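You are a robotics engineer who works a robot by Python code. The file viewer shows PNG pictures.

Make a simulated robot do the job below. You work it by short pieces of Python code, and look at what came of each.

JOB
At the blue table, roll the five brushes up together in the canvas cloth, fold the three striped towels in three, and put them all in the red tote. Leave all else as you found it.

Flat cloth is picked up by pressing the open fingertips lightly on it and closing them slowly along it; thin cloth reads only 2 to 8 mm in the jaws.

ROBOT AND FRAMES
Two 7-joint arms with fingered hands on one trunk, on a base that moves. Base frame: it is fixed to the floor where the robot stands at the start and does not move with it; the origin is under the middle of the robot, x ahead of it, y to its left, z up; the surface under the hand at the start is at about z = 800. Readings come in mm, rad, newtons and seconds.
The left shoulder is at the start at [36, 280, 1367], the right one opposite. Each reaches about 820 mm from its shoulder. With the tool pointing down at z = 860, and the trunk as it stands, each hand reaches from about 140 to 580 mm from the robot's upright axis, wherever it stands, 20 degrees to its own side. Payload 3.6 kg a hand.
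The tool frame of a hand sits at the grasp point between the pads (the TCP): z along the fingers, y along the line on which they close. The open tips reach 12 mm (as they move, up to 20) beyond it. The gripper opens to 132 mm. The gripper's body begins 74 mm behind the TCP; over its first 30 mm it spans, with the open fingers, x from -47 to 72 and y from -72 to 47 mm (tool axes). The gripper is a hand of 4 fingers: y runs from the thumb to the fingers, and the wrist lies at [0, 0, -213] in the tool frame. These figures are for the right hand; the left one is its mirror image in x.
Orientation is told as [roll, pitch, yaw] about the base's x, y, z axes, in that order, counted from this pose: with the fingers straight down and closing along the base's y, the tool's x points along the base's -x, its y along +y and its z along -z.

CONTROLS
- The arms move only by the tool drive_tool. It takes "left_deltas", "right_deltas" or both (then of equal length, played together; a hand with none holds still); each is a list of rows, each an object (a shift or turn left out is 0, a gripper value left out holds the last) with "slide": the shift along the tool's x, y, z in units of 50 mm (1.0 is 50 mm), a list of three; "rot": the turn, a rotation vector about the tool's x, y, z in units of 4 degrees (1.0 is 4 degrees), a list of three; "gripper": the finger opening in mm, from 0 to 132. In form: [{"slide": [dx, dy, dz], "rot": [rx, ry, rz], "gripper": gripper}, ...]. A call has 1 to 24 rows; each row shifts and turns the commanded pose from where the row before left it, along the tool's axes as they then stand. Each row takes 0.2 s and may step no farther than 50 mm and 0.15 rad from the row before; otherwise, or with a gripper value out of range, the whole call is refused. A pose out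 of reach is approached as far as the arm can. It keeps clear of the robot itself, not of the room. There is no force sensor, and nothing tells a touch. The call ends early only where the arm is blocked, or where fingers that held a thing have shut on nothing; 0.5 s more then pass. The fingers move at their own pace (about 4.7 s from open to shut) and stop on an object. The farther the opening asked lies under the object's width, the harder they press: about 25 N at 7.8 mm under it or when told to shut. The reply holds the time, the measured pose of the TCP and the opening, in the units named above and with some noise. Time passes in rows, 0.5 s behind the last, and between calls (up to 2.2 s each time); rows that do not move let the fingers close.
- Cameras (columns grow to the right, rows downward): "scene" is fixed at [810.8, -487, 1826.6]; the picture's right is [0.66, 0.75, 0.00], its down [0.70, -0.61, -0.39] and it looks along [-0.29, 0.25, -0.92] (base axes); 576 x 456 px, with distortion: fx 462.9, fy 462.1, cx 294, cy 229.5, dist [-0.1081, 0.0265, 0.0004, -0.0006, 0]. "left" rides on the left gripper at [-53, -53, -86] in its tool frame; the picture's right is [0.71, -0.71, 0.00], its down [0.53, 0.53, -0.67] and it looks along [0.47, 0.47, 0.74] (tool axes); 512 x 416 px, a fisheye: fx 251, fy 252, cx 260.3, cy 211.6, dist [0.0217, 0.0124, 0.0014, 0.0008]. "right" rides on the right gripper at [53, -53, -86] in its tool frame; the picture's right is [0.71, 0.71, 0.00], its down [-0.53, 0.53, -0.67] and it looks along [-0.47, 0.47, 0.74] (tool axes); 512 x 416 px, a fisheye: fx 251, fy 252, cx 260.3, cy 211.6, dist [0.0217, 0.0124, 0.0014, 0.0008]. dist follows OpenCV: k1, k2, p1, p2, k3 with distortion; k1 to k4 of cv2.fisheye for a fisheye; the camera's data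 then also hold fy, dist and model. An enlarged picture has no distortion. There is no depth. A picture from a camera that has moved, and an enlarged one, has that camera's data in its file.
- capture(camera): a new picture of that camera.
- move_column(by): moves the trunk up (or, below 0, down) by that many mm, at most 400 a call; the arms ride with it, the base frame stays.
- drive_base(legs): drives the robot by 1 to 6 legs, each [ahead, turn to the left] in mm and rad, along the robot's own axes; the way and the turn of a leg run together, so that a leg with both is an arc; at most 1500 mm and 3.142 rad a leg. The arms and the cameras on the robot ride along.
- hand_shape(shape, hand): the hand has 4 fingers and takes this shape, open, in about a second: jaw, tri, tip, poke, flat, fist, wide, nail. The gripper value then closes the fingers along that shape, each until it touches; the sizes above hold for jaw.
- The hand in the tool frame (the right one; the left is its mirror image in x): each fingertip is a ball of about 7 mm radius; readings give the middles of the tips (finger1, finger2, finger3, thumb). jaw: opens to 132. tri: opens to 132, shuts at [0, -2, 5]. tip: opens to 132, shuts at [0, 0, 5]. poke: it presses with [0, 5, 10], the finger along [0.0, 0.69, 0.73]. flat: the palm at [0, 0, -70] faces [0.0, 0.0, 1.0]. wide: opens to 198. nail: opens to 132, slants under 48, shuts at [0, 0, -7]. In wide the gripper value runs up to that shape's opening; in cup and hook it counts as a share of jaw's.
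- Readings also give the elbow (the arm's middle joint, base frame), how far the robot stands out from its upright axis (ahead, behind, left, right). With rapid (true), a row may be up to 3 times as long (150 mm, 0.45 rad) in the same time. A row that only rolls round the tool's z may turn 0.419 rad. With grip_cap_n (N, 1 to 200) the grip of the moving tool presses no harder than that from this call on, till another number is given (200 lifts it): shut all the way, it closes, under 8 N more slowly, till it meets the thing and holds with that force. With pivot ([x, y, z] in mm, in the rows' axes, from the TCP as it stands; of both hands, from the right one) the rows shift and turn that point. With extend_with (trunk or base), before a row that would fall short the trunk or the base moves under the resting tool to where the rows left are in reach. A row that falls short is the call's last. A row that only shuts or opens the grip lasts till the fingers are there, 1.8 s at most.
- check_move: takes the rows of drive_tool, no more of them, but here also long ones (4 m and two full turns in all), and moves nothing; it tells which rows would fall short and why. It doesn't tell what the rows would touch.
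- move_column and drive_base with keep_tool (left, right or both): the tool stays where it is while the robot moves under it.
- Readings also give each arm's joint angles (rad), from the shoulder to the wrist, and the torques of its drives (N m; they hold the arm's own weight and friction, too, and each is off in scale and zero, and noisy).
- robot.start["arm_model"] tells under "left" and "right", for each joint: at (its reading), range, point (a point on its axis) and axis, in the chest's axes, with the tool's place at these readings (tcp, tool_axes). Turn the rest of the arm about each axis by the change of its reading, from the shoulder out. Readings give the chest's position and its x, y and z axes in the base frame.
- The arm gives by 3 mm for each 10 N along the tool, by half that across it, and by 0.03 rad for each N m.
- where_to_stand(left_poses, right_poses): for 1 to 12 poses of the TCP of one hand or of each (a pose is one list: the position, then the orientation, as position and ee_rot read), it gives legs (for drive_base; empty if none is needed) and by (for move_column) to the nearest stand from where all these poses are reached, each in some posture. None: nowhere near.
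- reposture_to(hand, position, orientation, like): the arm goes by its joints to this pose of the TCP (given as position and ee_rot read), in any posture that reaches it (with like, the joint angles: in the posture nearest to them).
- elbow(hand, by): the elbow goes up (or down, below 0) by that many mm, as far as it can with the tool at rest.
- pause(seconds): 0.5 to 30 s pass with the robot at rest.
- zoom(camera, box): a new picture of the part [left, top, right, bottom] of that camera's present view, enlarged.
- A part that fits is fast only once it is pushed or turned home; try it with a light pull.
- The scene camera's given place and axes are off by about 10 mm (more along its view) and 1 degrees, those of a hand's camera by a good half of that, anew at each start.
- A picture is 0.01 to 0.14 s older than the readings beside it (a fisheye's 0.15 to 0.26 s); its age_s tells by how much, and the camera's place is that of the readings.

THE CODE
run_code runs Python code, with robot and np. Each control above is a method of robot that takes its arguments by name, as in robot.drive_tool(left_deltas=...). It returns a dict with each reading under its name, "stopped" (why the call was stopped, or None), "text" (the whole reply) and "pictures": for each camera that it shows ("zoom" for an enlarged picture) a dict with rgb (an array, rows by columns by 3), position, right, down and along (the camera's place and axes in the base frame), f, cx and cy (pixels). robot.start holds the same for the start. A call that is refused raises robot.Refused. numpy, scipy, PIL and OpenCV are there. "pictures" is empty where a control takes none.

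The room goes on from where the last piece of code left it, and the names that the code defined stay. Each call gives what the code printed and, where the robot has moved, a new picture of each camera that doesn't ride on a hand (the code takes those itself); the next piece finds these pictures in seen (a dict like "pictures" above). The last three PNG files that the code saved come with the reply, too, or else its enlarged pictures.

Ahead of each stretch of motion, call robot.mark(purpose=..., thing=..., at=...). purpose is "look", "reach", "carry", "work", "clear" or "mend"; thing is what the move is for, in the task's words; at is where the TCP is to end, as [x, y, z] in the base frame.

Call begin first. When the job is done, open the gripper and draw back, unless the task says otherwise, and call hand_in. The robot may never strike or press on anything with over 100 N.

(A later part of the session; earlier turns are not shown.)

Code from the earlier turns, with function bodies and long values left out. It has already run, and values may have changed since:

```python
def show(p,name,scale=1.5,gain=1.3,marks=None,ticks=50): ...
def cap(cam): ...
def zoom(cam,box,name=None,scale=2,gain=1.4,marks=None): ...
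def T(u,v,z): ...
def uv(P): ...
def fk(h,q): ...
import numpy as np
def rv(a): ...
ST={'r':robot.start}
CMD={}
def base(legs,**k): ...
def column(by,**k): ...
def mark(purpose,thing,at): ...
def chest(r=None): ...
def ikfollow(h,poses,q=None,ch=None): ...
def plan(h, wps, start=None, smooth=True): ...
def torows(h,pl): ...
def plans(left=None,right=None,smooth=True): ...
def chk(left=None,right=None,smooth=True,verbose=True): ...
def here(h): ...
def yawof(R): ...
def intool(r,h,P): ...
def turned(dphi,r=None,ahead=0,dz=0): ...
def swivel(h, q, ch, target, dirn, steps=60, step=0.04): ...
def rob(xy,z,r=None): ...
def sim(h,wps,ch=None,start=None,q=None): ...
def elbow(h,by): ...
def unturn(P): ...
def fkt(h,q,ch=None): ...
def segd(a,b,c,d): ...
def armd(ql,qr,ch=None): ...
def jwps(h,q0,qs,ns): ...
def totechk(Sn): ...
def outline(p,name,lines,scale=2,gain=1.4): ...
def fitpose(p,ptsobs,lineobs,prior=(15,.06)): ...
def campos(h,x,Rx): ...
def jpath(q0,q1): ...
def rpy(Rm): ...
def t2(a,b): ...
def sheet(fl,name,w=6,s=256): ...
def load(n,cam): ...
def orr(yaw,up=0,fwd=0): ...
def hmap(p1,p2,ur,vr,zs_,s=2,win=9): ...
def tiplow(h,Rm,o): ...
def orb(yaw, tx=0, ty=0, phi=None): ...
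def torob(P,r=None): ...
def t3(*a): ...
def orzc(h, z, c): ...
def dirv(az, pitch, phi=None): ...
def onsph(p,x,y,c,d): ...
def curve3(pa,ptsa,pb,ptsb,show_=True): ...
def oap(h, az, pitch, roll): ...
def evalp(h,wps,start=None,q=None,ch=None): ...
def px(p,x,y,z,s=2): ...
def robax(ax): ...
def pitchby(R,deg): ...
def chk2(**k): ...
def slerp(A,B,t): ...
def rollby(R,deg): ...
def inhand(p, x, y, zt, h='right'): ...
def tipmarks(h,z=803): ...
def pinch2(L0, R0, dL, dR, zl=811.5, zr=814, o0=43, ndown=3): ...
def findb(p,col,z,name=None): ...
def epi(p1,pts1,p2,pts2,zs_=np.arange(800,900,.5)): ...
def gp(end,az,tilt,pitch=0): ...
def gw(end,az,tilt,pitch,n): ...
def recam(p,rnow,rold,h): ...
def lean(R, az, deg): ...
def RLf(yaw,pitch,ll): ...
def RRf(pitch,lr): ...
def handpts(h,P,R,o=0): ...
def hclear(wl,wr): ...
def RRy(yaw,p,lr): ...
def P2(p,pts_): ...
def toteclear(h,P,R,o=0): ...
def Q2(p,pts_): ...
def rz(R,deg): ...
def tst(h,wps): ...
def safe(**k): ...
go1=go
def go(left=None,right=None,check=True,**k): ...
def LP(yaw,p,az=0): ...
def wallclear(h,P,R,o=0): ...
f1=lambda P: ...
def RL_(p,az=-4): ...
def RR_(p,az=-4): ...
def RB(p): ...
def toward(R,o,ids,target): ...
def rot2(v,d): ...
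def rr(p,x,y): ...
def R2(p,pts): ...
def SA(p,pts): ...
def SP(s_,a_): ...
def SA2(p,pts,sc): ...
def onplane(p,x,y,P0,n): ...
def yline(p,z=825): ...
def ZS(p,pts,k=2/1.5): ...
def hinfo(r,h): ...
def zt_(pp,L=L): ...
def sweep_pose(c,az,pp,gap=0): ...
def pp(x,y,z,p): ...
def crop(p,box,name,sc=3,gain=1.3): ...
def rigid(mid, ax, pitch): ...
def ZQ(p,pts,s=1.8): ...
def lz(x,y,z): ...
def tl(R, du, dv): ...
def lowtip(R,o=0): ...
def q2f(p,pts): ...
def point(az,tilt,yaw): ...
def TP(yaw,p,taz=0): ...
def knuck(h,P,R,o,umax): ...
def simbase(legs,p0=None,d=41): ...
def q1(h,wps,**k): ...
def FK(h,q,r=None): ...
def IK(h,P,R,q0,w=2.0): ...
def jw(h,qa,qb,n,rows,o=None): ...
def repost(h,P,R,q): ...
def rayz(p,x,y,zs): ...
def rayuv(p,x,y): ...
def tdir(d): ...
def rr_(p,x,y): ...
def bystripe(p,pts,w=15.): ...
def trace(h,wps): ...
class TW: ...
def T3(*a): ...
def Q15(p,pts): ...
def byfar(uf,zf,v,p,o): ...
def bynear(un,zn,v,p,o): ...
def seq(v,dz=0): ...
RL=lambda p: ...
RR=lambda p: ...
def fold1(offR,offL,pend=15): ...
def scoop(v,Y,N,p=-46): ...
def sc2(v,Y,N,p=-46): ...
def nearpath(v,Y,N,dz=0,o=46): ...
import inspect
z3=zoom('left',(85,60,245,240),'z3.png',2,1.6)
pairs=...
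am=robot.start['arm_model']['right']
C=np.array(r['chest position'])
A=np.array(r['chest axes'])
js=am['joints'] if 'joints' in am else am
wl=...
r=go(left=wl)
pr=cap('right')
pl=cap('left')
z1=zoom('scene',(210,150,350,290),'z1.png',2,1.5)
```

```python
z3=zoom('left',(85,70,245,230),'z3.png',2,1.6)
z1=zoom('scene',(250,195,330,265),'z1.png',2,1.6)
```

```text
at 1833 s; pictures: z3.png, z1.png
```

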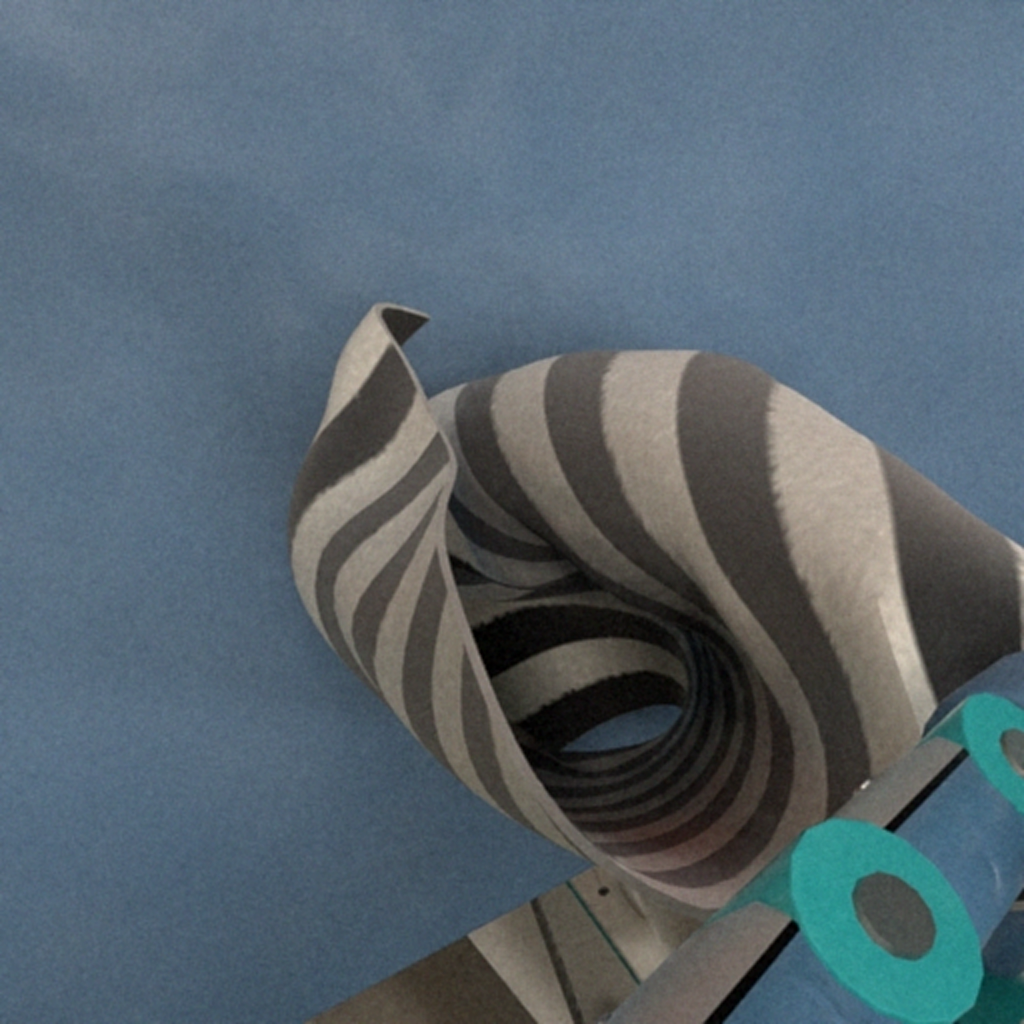

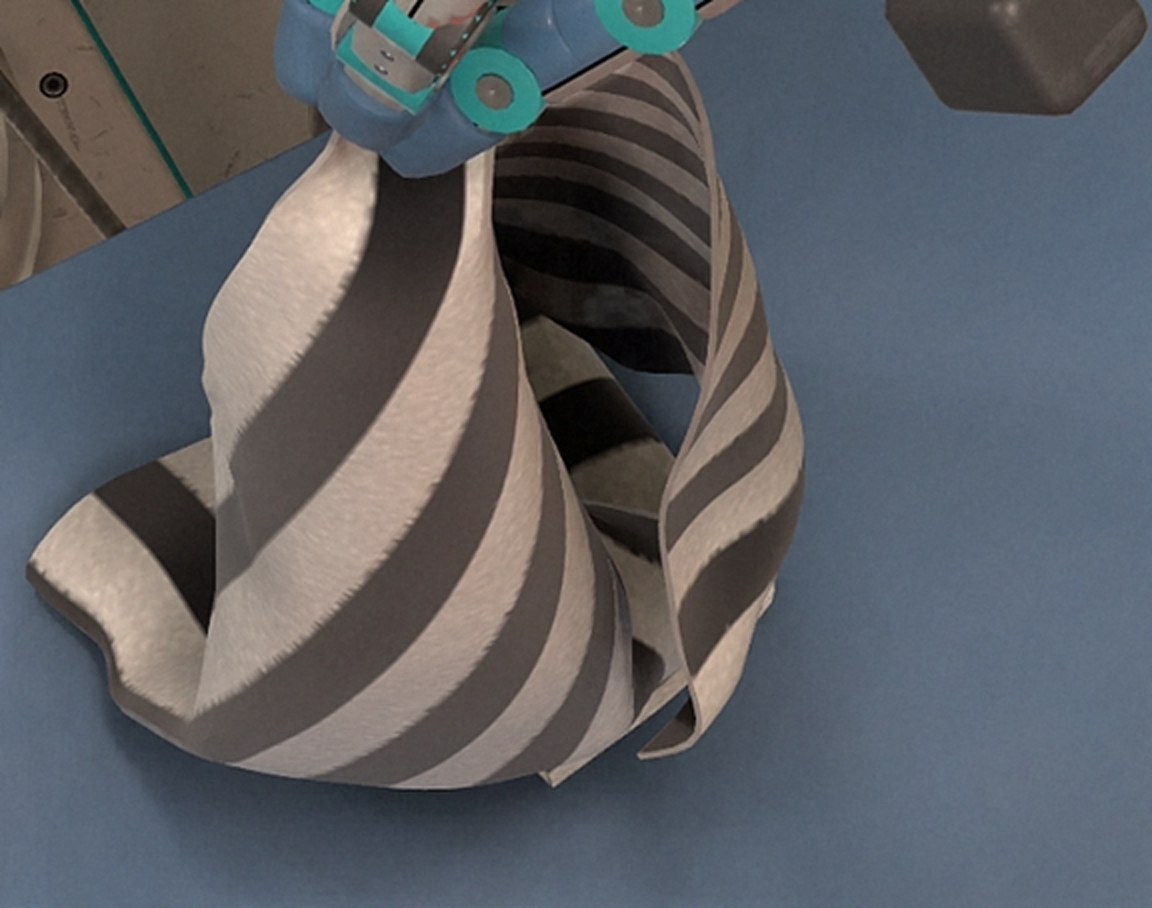

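```python
pairs={'K1':((638,755),(430,317)),'s1':((697,722),(380,308)),'s2':((690,675),(395,345)),'s3':((677,612),(416,385)),'s4':((665,560),(440,430)),'s5':((664,510),(453,460)),'outer':((803,470),(290,535))}
for k,(a,b) in pairs.items():
    print(k,end=' '); t3((z1,)+a,(z3,)+b)
for xy in ((470,385),(560,352),(700,350),(770,378),(880,445)):
    o_,d_=rr_(z3,*xy)
    print(xy,[np.round(o_+d_*(z-o_[2])/d_[2]).tolist() for z in (1000,950,900,850)])
for xy in ((520,775),(400,790),(200,750),(630,640)):
    o_,d_=rr_(z1,*xy)
    print('scene',xy,[np.round(o_+d_*(z-o_[2])/d_[2]).tolist() for z in (1000,950,900,850)])
```

```text
K1 uv [ 582. -138.  885.] rob [493.  38. 885.] [0.2, 0.2]
s1 uv [ 588. -130.  903.] rob [498.  46. 903.] [0.0, 0.0]
s2 uv [ 583. -128.  911.] rob [493.  48. 911.] [0.2, 0.2]
s3 uv [ 577. -128.  926.] rob [487.  49. 926.] [0.1, 0.1]
s4 uv [ 571. -127.  934.] rob [481.  50. 934.] [0.2, 0.2]
s5 uv [ 568. -125.  948.] rob [478.  51. 948.] [0.2, 0.2]
outer uv [561. -95. 914.] rob [471.  82. 914.] [0.2, 0.2]
(470, 385) [[584.0, -130.0, 1000.0], [577.0, -134.0, 950.0], [571.0, -138.0, 900.0], [564.0, -141.0, 850.0]]
(560, 352) [[584.0, -142.0, 1000.0], [577.0, -149.0, 950.0], [570.0, -156.0, 900.0], [564.0, -163.0, 850.0]]
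(700, 350) [[578.0, -160.0, 1000.0], [569.0, -172.0, 950.0], [561.0, -183.0, 900.0], [553.0, -195.0, 850.0]]
(770, 378) [[571.0, -168.0, 1000.0], [561.0, -182.0, 950.0], [551.0, -196.0, 900.0], [540.0, -210.0, 850.0]]
(880, 445) [[556.0, -180.0, 1000.0], [542.0, -198.0, 950.0], [528.0, -215.0, 900.0], [513.0, -232.0, 850.0]]
scene (520, 775) [[614.0, -175.0, 1000.0], [597.0, -167.0, 950.0], [581.0, -160.0, 900.0], [565.0, -152.0, 850.0]]
scene (400, 790) [[607.0, -192.0, 1000.0], [590.0, -185.0, 950.0], [574.0, -178.0, 900.0], [557.0, -172.0, 850.0]]
scene (200, 750) [[587.0, -215.0, 1000.0], [569.0, -210.0, 950.0], [551.0, -204.0, 900.0], [534.0, -199.0, 850.0]]
scene (630, 640) [[603.0, -150.0, 1000.0], [586.0, -141.0, 950.0], [569.0, -132.0, 900.0], [552.0, -123.0, 850.0]]
at 1833 s; pictures: none, as the robot has not moved
```

```python
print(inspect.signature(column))
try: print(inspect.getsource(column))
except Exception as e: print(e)
print(robot.where_to_stand(right_poses=[list(T(605,-135,912))+[0,0,0]]) if False else '')
```

```text
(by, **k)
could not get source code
at 1833 s; pictures: none, as the robot has not moved
```

```python
mark('reach','black striped towel',(505,-305,925))
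r=column(-170,keep_tool='left')
print(uv(CMD['left'][0]),uv(CMD['right'][0]))
print(r['left_joint angles'],np.round(uv(np.array(r['left_elbow']))),r['right_joint angles'],np.round(uv(np.array(r['right_elbow']))))
wl=[((572,-157,1098),TP(120,-34,-86),8)]
tst('left',wl)
for az in (105,115,125):
    K=np.array((604,-132,912.)); R=TP(225,-64,az); zt=tdir(R[:,2])
    wr=[(tuple(K-zt*70),R,10),(tuple(K+zt*12),R,4)]
    tst('right',wr)
```

```text
t 1835.9 stopped None base [  90.2 -179.5    0.4] chest [ 103. -177. 1122.] out [550.0, 250.0, 460.0, 610.0]
  left [ 546.  -150.4 1100.6] err [0. 0. 0.] 0.000 open 0.0 elbow [ 431.  215. 1170.] q [ 1.52  0.76 -0.87  1.7   1.82 -1.37 -2.88]
  right [ 506.3 -304.8  925.2] err [0. 0. 0.] 0.000 open 37.3 elbow [ 239. -708.  968.] q [ 0.37  1.02 -0.58  2.29  1.09 -0.56  0.75]
[ 546.024 -150.357 1100.6  ] [ 506.261 -304.798  925.2  ]
[1.524, 0.763, -0.874, 1.696, 1.82, -1.37, -2.875] [ 431.  215. 1170.] [0.374, 1.021, -0.576, 2.293, 1.086, -0.565, 0.75] [ 239. -708.  968.]
left q [ 1.54  0.71 -0.9   1.58  1.81 -1.37 -2.91] elbow vmax 213 zmin 1169 rob [ 349.  377. 1169.] err 0.0 ['every row is in reach']
right q [ 1.09  0.35 -0.83  1.06  2.02 -1.16 -0.5 ] elbow vmax -486 zmin 989 rob [ 332. -309.  999.] err 0.0 ['every row is in reach']
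right q [ 1.19  0.25 -0.83  0.78  2.09 -1.39 -0.71] elbow vmax -447 zmin 991 rob [ 342. -269. 1020.] err 0.0 ['every row is in reach']
right q [ 1.4   0.07 -1.04  0.24  2.32 -1.65 -1.04] elbow vmax -355 zmin 991 rob [ 345. -193. 1065.] err 53.9 ['right hand would fall short: row 10 (row 10: the arm is stretched; short by 12.0 mm and 0.105 rad; the last pose is in reach with the trunk moved by -50.0 mm; with extend']
at 1836 s; pictures: scene
```

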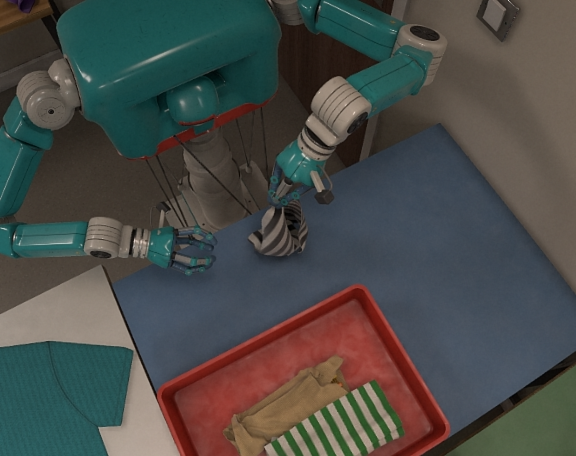

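```python
K=np.array((604,-134,912.)); R=TP(225,-64,112); zt=tdir(R[:,2])
SO=K-zt*85
wl=[((572,-157,1098),TP(120,-34,-86),6),(None,None,6)]
wr=[((585,-280,945),TP(225,-66,88),6,32),(tuple(SO),R,6,32)]
tst('right',wr)
print(SO, toteclear('right',tuple(SO),R,32), hclear([((572,-157,1098),TP(120,-34,-86))],[(tuple(SO),R)]))
mark('reach','black striped towel',tuple(SO))
r=go(left=wl,right=wr)
robot.pause(seconds=0.5)
ps=cap('scene'); pr=cap('right'); pl=cap('left')
z1=zoom('scene',(245,200,335,275),'z1.png',2,1.6)
show(pr,'r.png',2)
z3=zoom('left',(85,60,245,220),'z3.png',2,1.6)
```

```text
right q [ 1.21  0.43 -0.78  0.82  2.15 -1.49 -0.69] elbow vmax -498 zmin 994 rob [ 347. -321. 1042.] err 0.0 ['every row is in reach']
[ 632.619 -204.835  949.262] 26 [103]
t 1840.7 stopped None base [  90.2 -179.5    0.4] chest [ 103. -177. 1122.] out [660.0, 250.0, 450.0, 400.0]
  left [ 572.2 -157.3 1097.4] err [ 0.2 -0.3 -0.6] 0.003 open 0.0 elbow [ 436.  199. 1168.] q [ 1.54  0.71 -0.89  1.58  1.8  -1.38 -2.91]
  right [ 631.9 -205.4  948.8] err [-0.7 -0.6 -0.5] 0.007 open 31.0 elbow [ 437. -500. 1037.] q [ 1.19  0.42 -0.73  0.84  2.1  -1.5  -0.66]
at 1841 s; pictures: scene, z1.png, r.png, z3.png
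```

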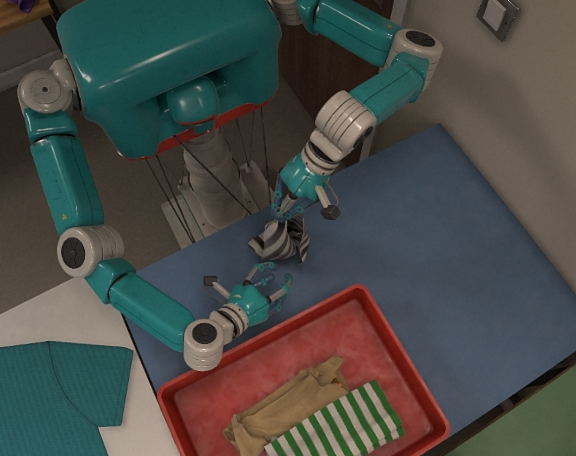

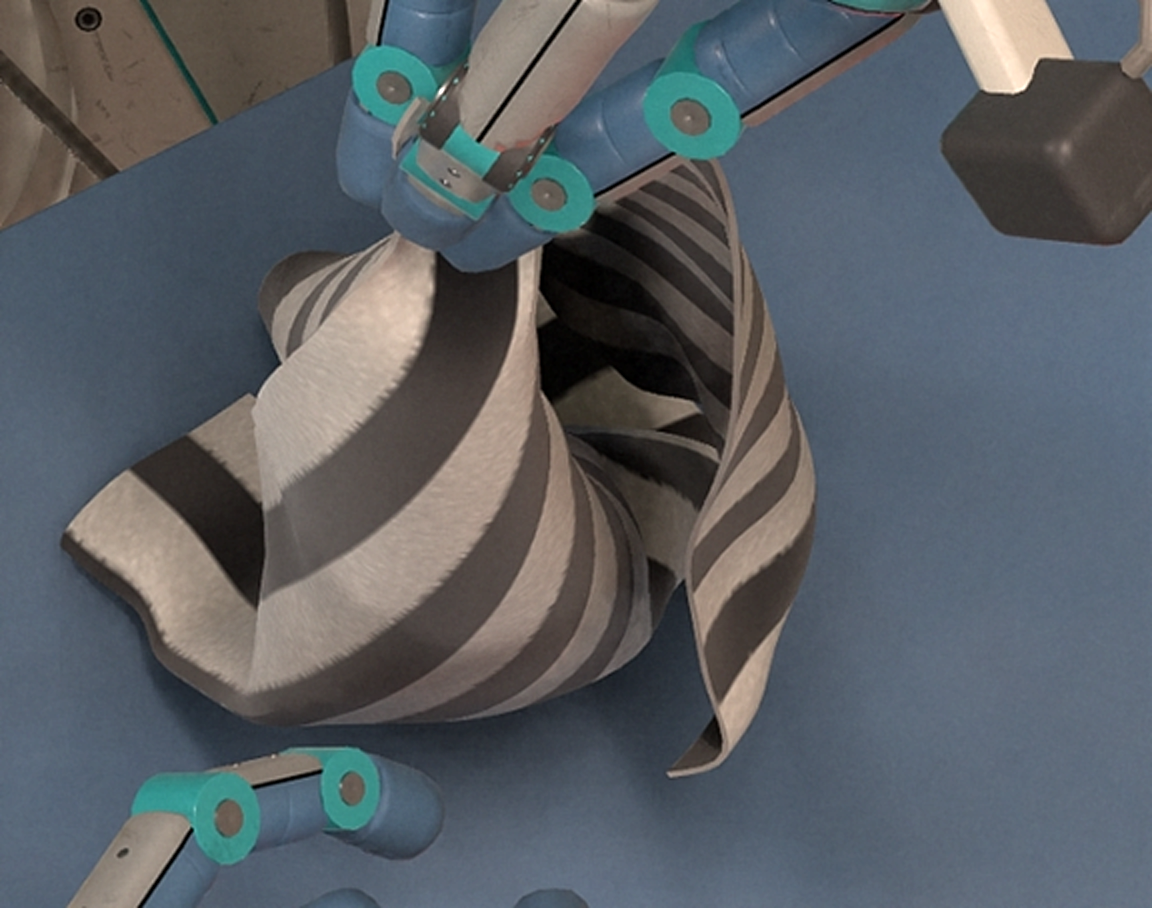

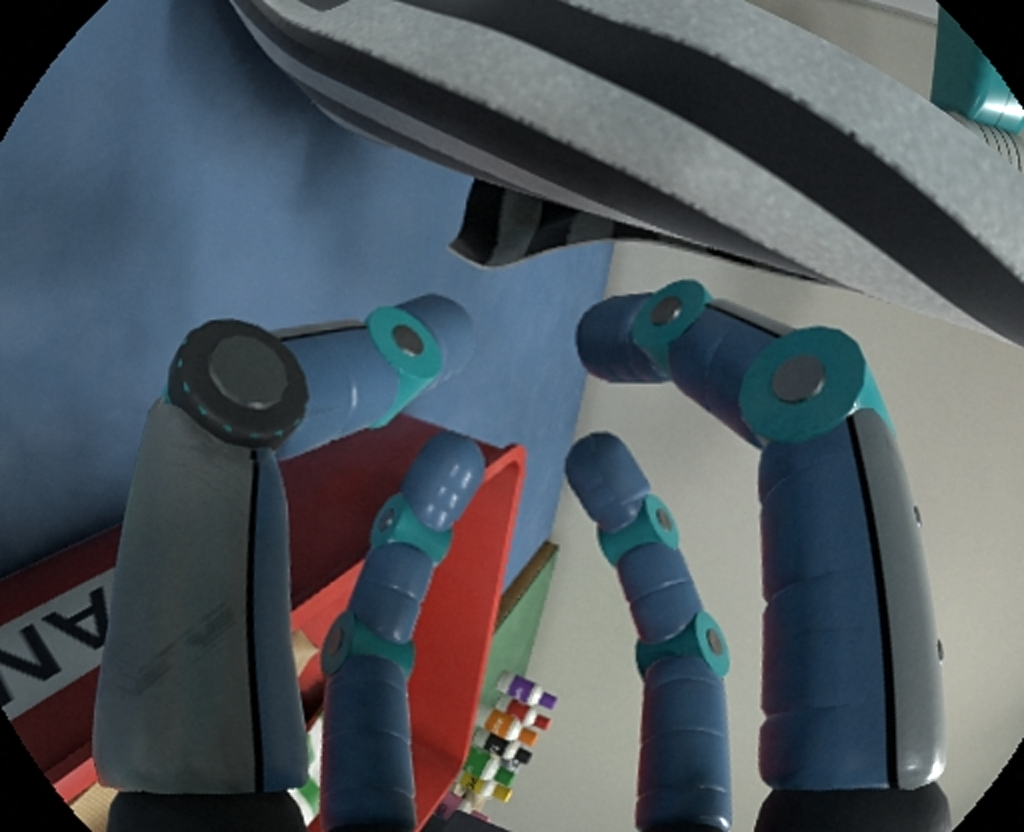

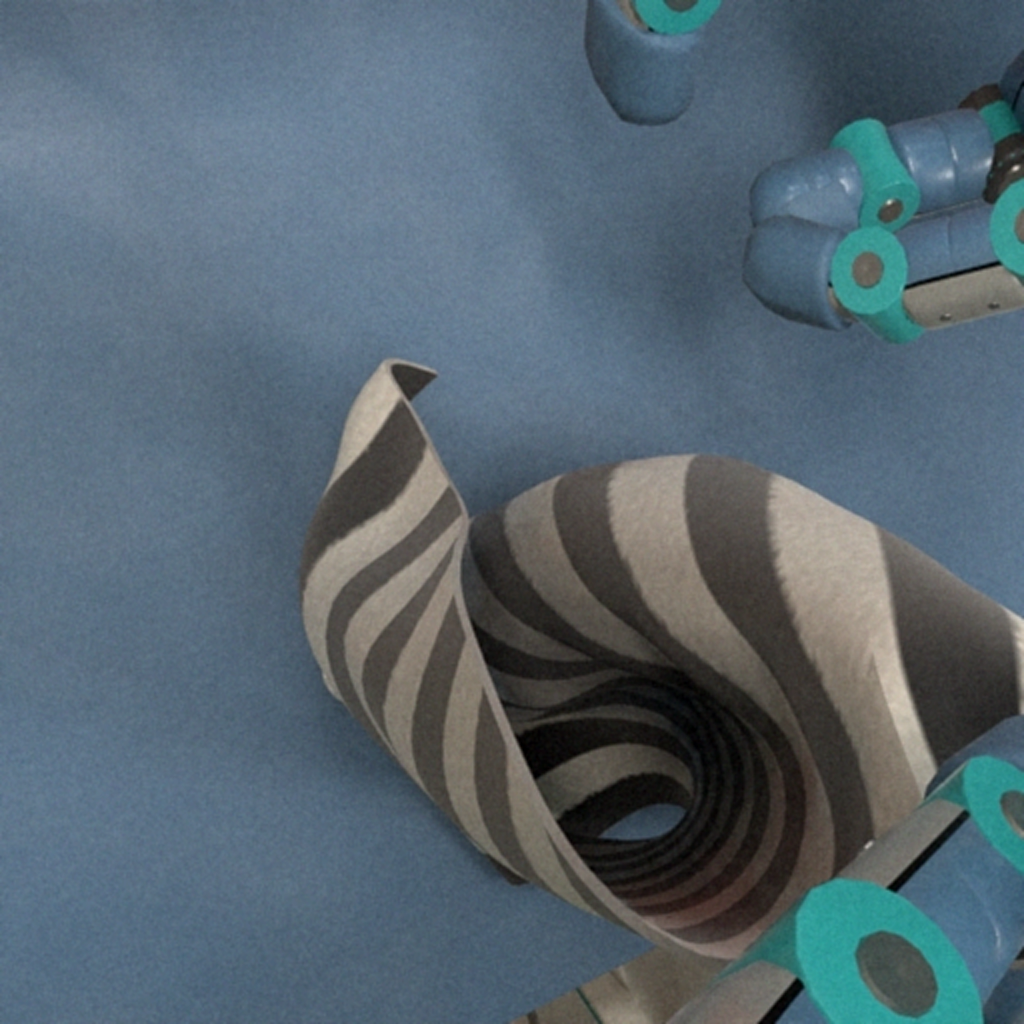

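```python
z2=zoom('right',(205,70,335,160),'z2.png',2,2.6)
Pt,Rt=CMD['right']
def totool(P): 
    d=Rt.T@(P-Pt); return np.round([(d[0]-d[1])/2**.5,(d[0]+d[1])/2**.5,d[2]],1)   # toward camera, picture right, along
pairs={'K1':((667,773),(438,374)),'s1':((725,745),(390,362)),'s2':((720,705),(405,398)),'s3':((703,645),(427,440)),'s4':((692,590),(451,487)),'s5':((693,548),(465,515)),'outer':((814,500),(302,585))}
for k,(a,b) in pairs.items():
    print(k,end=' '); P=t3((z1,)+a,(z3,)+b); print('   tool',totool(P))
P=t3((z1,667,773),(pr,449,247)); print(totool(P))
P=t3((z3,438,374),(pr,449,247)); print(totool(P))
for xy in ((510,505),(600,465),(700,455),(770,472),(880,528)):
    o_,d_=rr_(z3,*xy)
    print(xy,[totool(T(*(o_+d_*(z-o_[2])/d_[2]))).tolist() for z in (1000,950,900)])
```

```text
K1 uv [ 606. -144.  880.] rob [516.  32. 880.] [0.0, 0.0]
   tool [  2.1 -32.9  90. ]
s1 uv [ 612. -136.  900.] rob [522.  41. 900.] [0.1, 0.1]
   tool [ -6.7 -13.   86.4]
s2 uv [ 607. -134.  907.] rob [517.  42. 907.] [0.5, 0.5]
   tool [-2.4 -5.2 86.1]
s3 uv [ 601. -134.  922.] rob [511.  42. 922.] [0.2, 0.2]
   tool [ 3.1  9.6 81.9]
s4 uv [ 594. -133.  934.] rob [505.  43. 934.] [0.0, 0.0]
   tool [ 8.5 21.7 79.5]
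s5 uv [ 592. -132.  949.] rob [503.  44. 949.] [0.2, 0.2]
   tool [ 9.9 35.8 74.5]
outer uv [ 584. -102.  916.] rob [495.  74. 916.] [0.1, 0.1]
   tool [  6.3  20.  116.2]
uv [ 607. -145.  889.] rob [517.  31. 889.] [1.1, 1.1]
[  1.  -25.6  84.6]
uv [ 607. -143.  889.] rob [517.  33. 889.] [0.0, 0.0]
[  1.1 -25.3  86.6]
(510, 505) [[3.2, 79.1, 46.4], [13.5, 34.1, 68.2], [23.8, -10.9, 90.0]]
(600, 465) [[7.3, 73.7, 35.3], [18.7, 27.1, 54.0], [30.2, -19.4, 72.6]]
(700, 455) [[15.1, 68.8, 25.2], [28.8, 20.9, 41.1], [42.4, -27.1, 56.9]]
(770, 472) [[23.3, 66.1, 19.7], [39.3, 17.4, 34.0], [55.2, -31.2, 48.4]]
(880, 528) [[40.8, 62.7, 12.8], [61.6, 13.1, 25.2], [82.4, -36.5, 37.6]]
at 1841 s; pictures: z2.png
```

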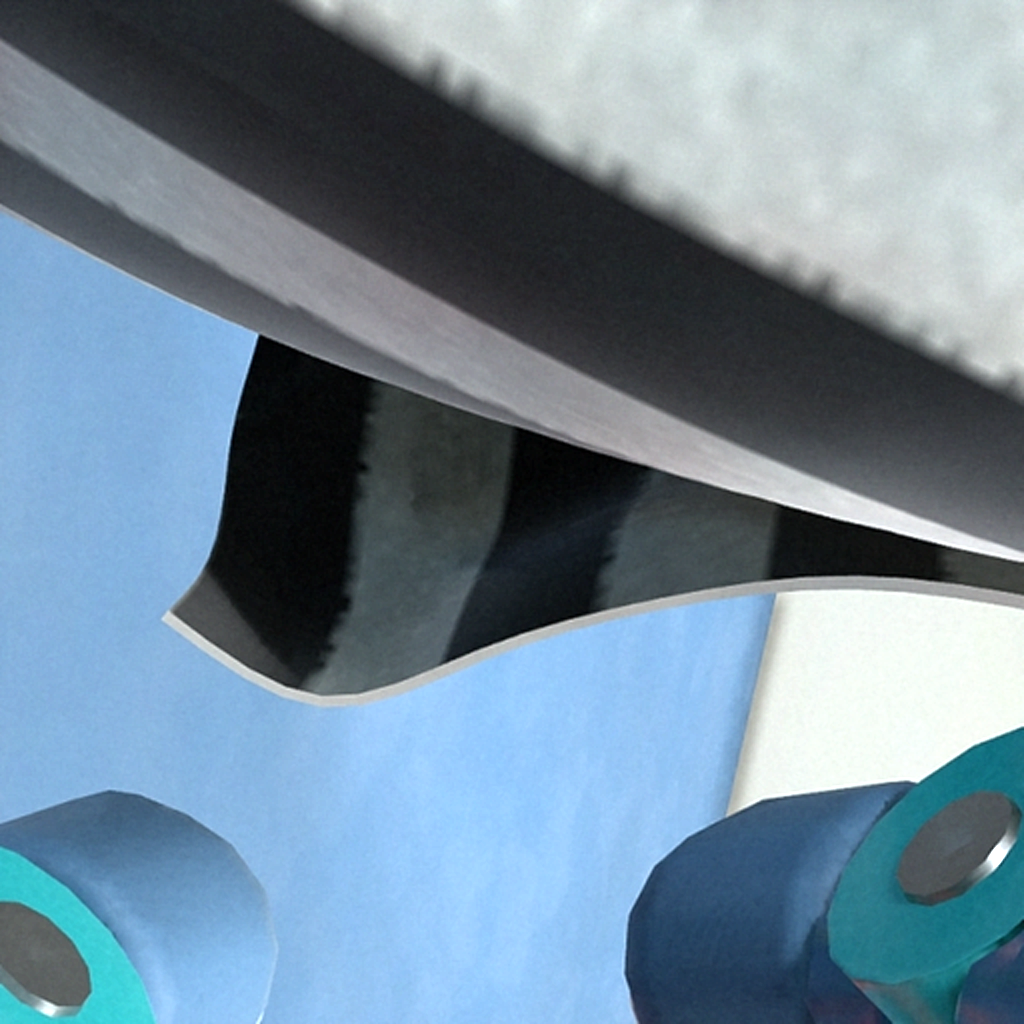

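```python
for k,b,c in (('s1',(390,362),(310,697)),('s2',(405,398),(442,668)),('s3',(427,440),(600,615)),('s4',(451,487),(772,585))):
    P=t3((z3,)+b,(z2,)+c); print(k,totool(P))
def fromtool(c,rg,al): return uv(Pt+Rt@np.array([(c+rg)/2**.5,(rg-c)/2**.5,al]))
W1=fromtool(-4,-3,55); W2=fromtool(-1,-4,97)
print(W1,W2)
mark('reach','black striped towel',tuple(W2))
r=go(right=[(tuple(W1),None,3,35),(tuple(W2),None,4,35)])
pr=cap('right'); show(pr,'r.png',2,1.8)
z1=zoom('scene',(255,205,345,280),'z1.png',2,1.6)
z3=zoom('left',(85,60,245,220),'z3.png',2,1.6)
```

```text
uv [ 612. -136.  900.] rob [522.  41. 900.] [0.0, 0.0]
s1 [ -6.6 -12.9  86.3]
uv [ 607. -134.  912.] rob [517.  42. 912.] [0.0, 0.0]
s2 [-2.6 -0.5 83.7]
uv [ 601. -133.  926.] rob [511.  43. 926.] [0.7, 0.7]
s3 [ 3.  13.2 80.5]
uv [ 595. -133.  940.] rob [505.  44. 940.] [0.2, 0.2]
s4 [ 7.6 27.3 76.8]
[ 618.302 -158.721  922.455] [ 601.544 -125.251  903.144]
t 1843.4 stopped None base [  90.2 -179.5    0.4] chest [ 103. -177. 1123.] out [630.0, 250.0, 450.0, 360.0]
  left [ 572.2 -157.2 1097.3] err [ 0.2 -0.2 -0.7] 0.003 open 0.0 elbow [ 436.  199. 1168.] q [ 1.53  0.71 -0.89  1.58  1.8  -1.38 -2.91]
  right [ 601.6 -125.4  902.6] err [ 0.  -0.2 -0.5] 0.007 open 33.7 elbow [ 430. -461. 1010.] q [ 1.14  0.28 -0.81  0.88  2.05 -1.33 -0.64]
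at 1844 s; pictures: scene, r.png, z1.png, z3.png
```

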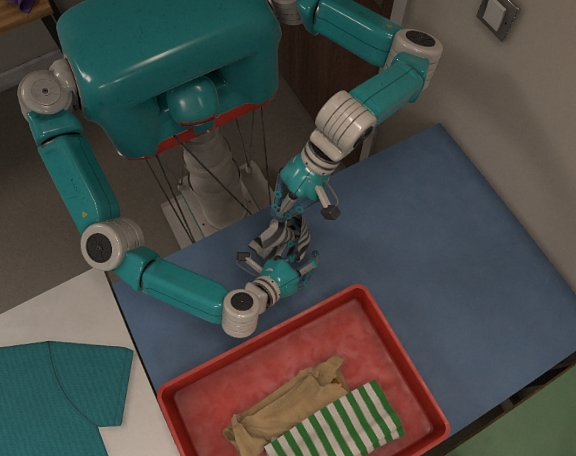

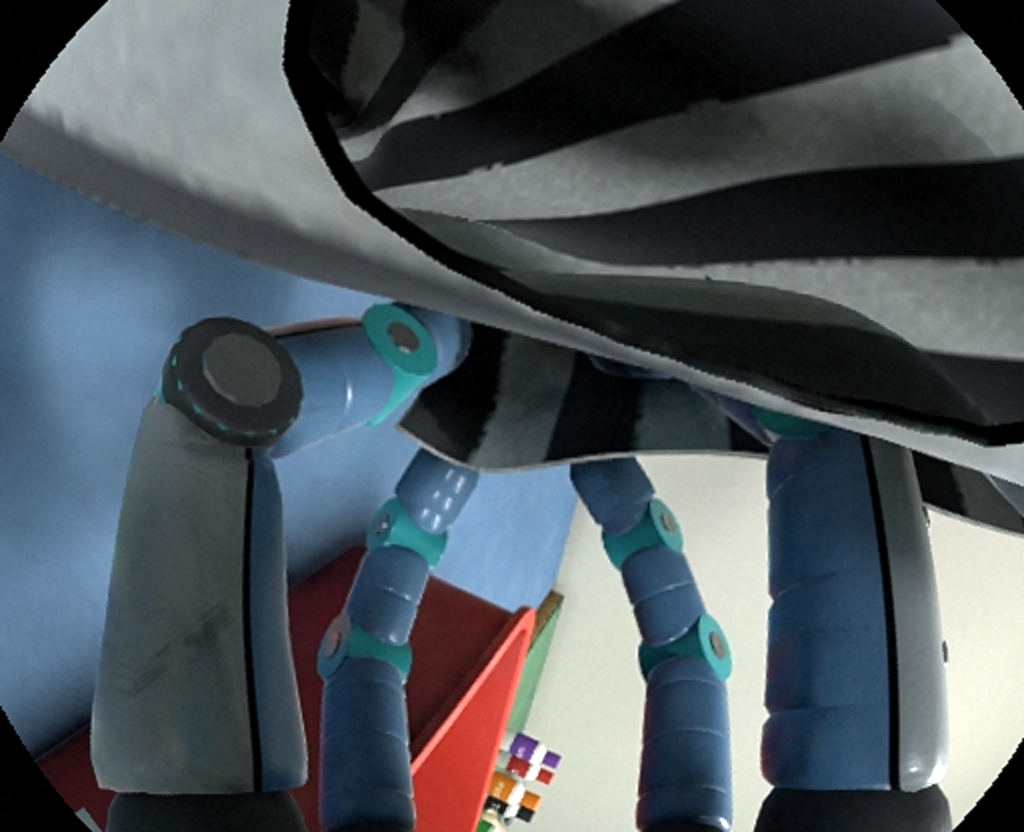

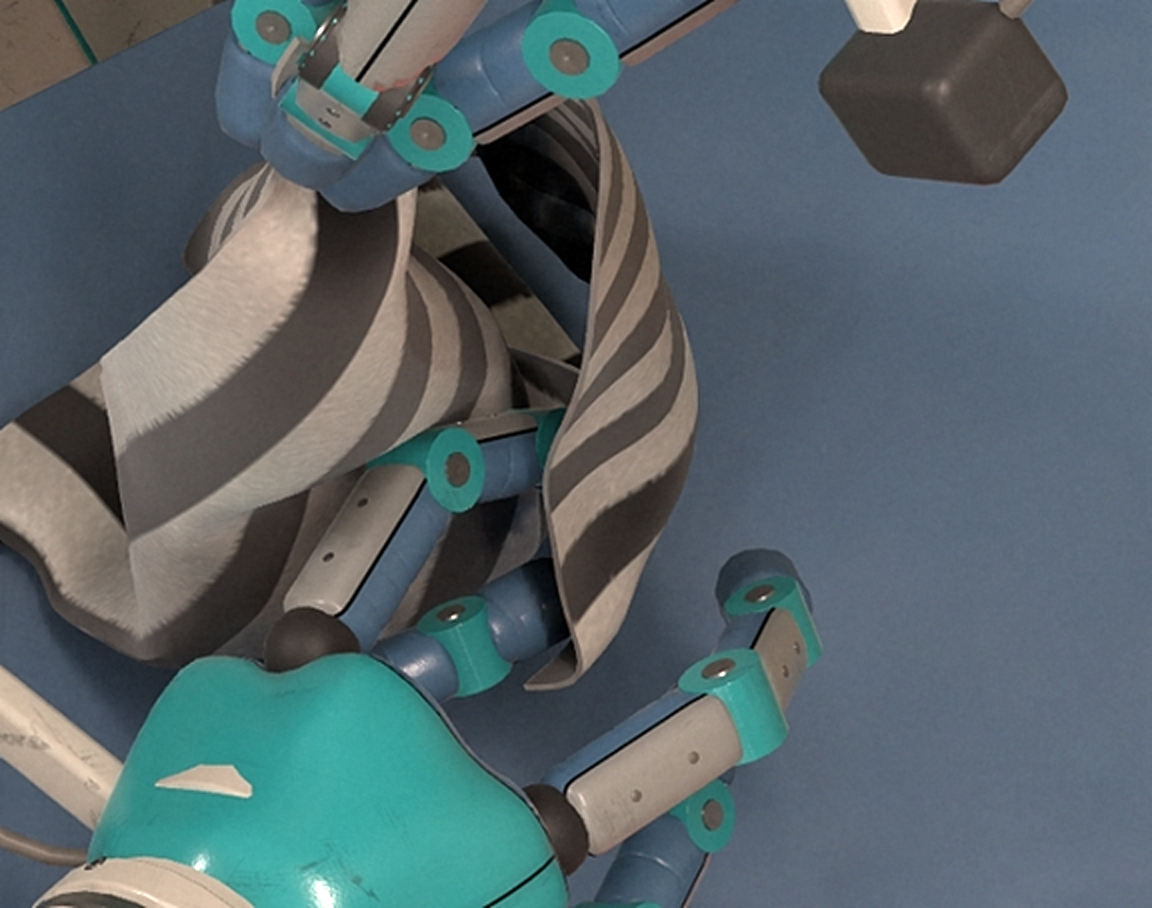

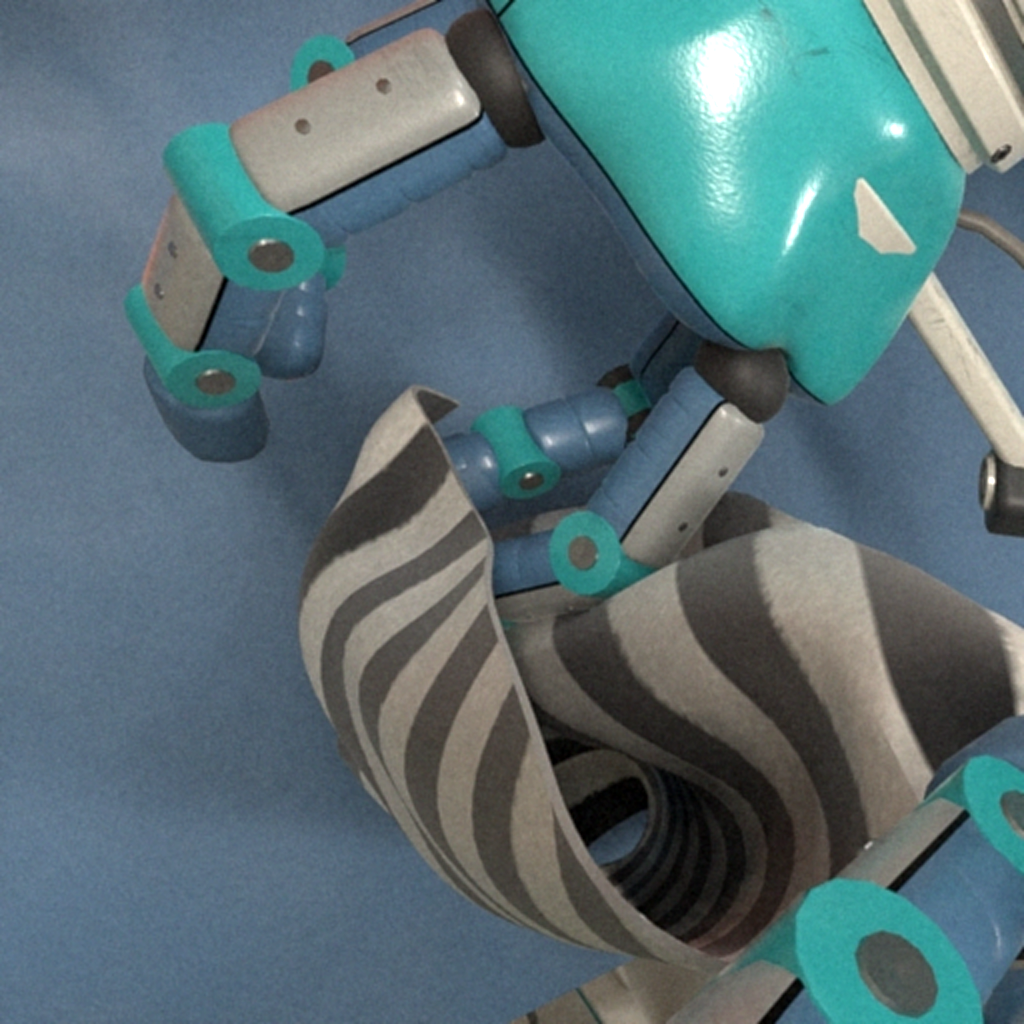

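```python
W3=fromtool(0,-4,101)
r=go(right=[(tuple(W3),None,2,35),(None,None,1,0)],grip_cap_n=14)
print(r['right_opening'],r['right_fingertips'])
pr=cap('right'); show(pr,'r.png',2,1.8)
z1=zoom('scene',(255,205,345,280),'z1.png',2,1.6)
z3=zoom('left',(85,60,245,220),'z3.png',2,1.6)
```

```text
t 1846.3 stopped None base [  90.2 -179.5    0.4] chest [ 103. -177. 1123.] out [630.0, 250.0, 450.0, 360.0]
  left [ 572.2 -157.2 1097.3] err [ 0.2 -0.2 -0.7] 0.003 open 0.0 elbow [ 436.  199. 1168.] q [ 1.53  0.71 -0.89  1.58  1.8  -1.38 -2.91]
  right [ 599.9 -122.9  901.2] err [ 0.6 -0.6 -0.2] 0.008 open 0.0 elbow [ 429. -461. 1008.] q [ 1.14  0.28 -0.81  0.89  2.05 -1.32 -0.63]
0.0 [[5.6, 0.1, 8.1], [-1.0, 6.7, 8.2], [-8.6, 0.1, 10.3], [0.0, -5.5, 7.1]]
at 1847 s; pictures: scene, r.png, z1.png, z3.png
```

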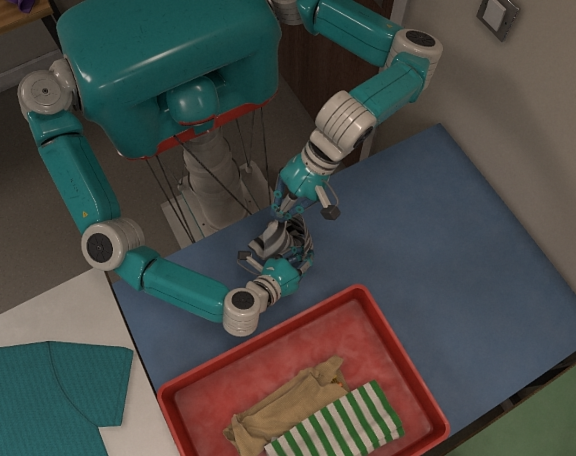

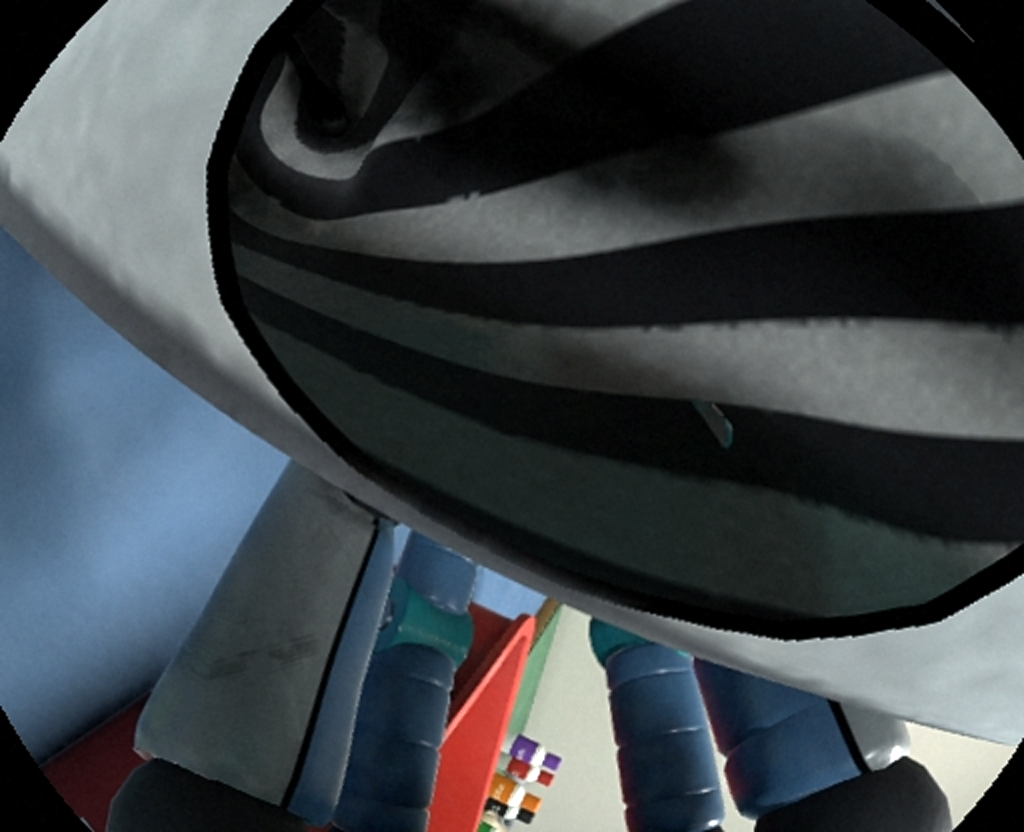

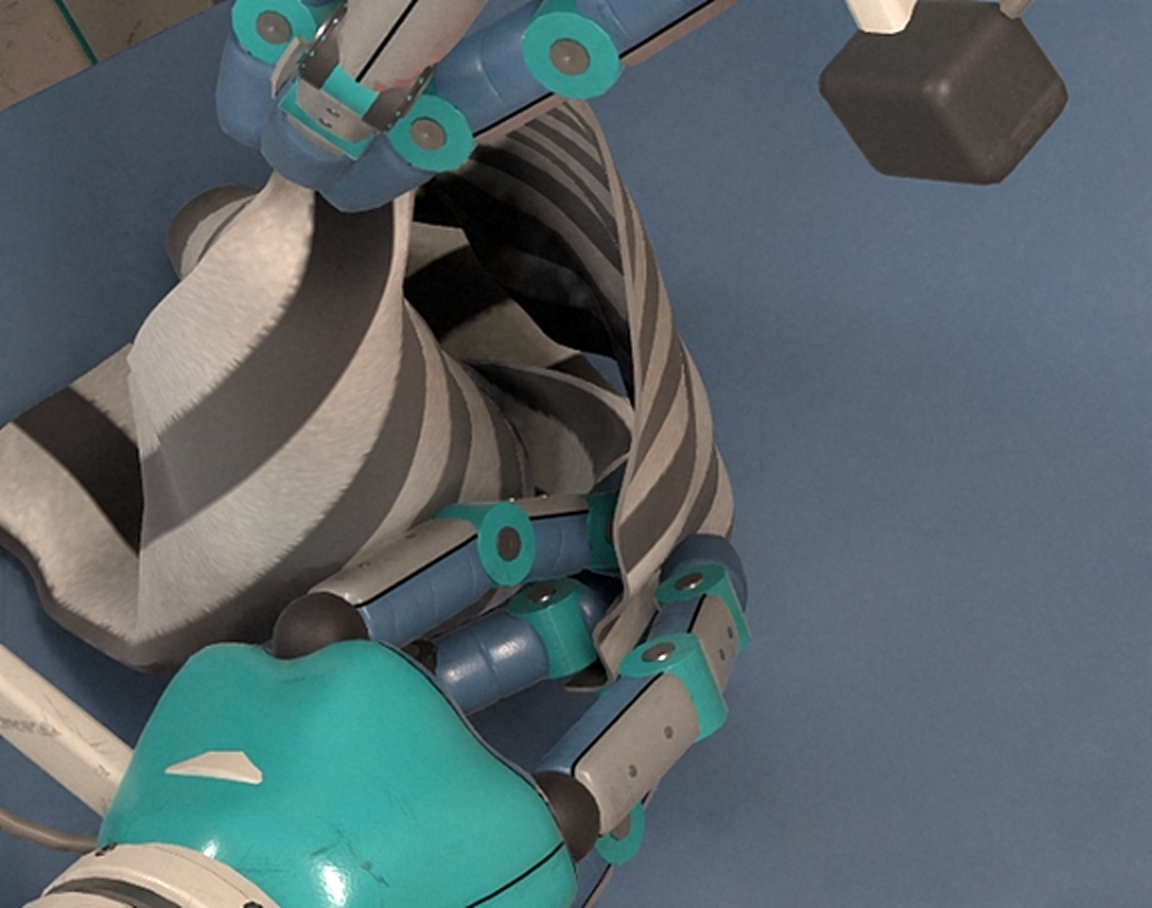

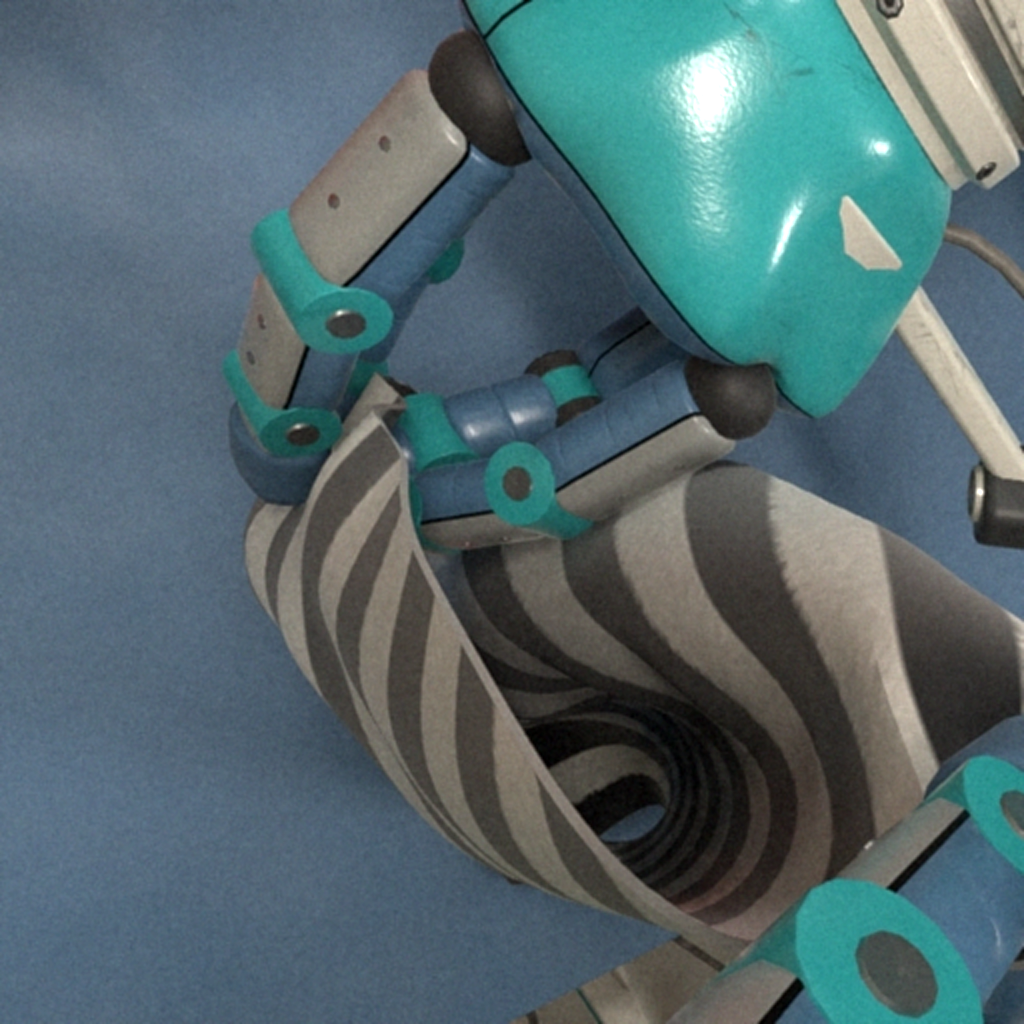

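```python
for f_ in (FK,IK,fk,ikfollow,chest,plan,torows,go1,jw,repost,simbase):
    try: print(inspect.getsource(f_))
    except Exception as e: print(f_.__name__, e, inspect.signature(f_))
print(FK('left',np.array(ST['r']['left_joint angles'])) if True else '')
print(CMD['left'])
```

```text
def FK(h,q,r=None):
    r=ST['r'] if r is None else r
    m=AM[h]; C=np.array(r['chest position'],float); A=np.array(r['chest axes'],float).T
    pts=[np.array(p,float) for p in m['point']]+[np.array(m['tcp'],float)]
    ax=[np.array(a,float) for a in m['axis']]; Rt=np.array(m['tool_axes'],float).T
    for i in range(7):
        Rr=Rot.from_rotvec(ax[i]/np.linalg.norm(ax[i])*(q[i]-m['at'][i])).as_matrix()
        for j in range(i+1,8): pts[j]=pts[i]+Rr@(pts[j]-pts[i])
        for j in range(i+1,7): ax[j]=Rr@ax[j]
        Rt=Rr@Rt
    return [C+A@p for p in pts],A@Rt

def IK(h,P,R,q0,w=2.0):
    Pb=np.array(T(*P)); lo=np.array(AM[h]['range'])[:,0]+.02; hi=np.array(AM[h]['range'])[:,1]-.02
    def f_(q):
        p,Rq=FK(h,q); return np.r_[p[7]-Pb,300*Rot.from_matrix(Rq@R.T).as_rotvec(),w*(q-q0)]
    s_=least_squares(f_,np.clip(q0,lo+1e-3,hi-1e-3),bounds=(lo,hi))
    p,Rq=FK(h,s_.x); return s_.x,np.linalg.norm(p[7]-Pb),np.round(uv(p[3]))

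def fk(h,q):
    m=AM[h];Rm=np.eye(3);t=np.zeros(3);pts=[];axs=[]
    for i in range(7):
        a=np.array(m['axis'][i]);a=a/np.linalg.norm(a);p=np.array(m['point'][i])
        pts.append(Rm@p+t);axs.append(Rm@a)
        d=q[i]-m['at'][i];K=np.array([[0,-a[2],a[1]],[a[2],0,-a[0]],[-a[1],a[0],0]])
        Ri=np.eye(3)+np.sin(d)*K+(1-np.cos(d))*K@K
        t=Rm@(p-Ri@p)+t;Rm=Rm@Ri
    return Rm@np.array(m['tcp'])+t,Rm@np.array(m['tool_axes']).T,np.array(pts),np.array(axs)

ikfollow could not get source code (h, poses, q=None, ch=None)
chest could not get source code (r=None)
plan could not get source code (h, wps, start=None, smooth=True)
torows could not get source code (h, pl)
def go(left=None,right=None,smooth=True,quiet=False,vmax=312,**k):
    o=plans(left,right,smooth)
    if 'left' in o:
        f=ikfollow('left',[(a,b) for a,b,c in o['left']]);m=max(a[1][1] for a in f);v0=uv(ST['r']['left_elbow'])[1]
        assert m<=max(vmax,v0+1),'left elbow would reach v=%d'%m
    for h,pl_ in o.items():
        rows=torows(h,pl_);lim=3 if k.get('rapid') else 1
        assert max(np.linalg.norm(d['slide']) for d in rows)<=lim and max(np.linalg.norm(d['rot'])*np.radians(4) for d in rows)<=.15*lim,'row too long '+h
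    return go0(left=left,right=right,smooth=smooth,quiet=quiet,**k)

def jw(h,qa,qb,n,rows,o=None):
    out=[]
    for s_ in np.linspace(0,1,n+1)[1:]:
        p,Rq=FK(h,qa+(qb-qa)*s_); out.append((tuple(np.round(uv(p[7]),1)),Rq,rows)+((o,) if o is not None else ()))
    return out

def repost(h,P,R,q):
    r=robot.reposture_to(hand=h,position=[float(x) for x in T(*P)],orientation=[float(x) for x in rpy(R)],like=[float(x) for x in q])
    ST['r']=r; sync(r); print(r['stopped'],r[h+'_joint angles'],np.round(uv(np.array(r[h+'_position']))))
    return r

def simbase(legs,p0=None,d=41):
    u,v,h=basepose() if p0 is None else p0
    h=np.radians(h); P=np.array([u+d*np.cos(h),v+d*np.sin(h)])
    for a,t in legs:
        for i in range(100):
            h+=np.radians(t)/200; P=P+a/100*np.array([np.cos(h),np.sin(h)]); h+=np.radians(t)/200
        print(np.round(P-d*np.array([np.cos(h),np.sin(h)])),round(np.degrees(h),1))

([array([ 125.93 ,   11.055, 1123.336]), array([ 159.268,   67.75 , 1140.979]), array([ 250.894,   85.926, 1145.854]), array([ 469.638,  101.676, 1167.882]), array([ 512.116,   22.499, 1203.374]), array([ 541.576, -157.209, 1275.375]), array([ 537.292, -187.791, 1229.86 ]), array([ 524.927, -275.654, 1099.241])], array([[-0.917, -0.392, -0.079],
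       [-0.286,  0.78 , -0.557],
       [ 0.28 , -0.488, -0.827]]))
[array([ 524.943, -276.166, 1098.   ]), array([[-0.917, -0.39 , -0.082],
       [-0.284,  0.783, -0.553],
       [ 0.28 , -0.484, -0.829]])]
at 1847 s; pictures: none, as the robot has not moved
```

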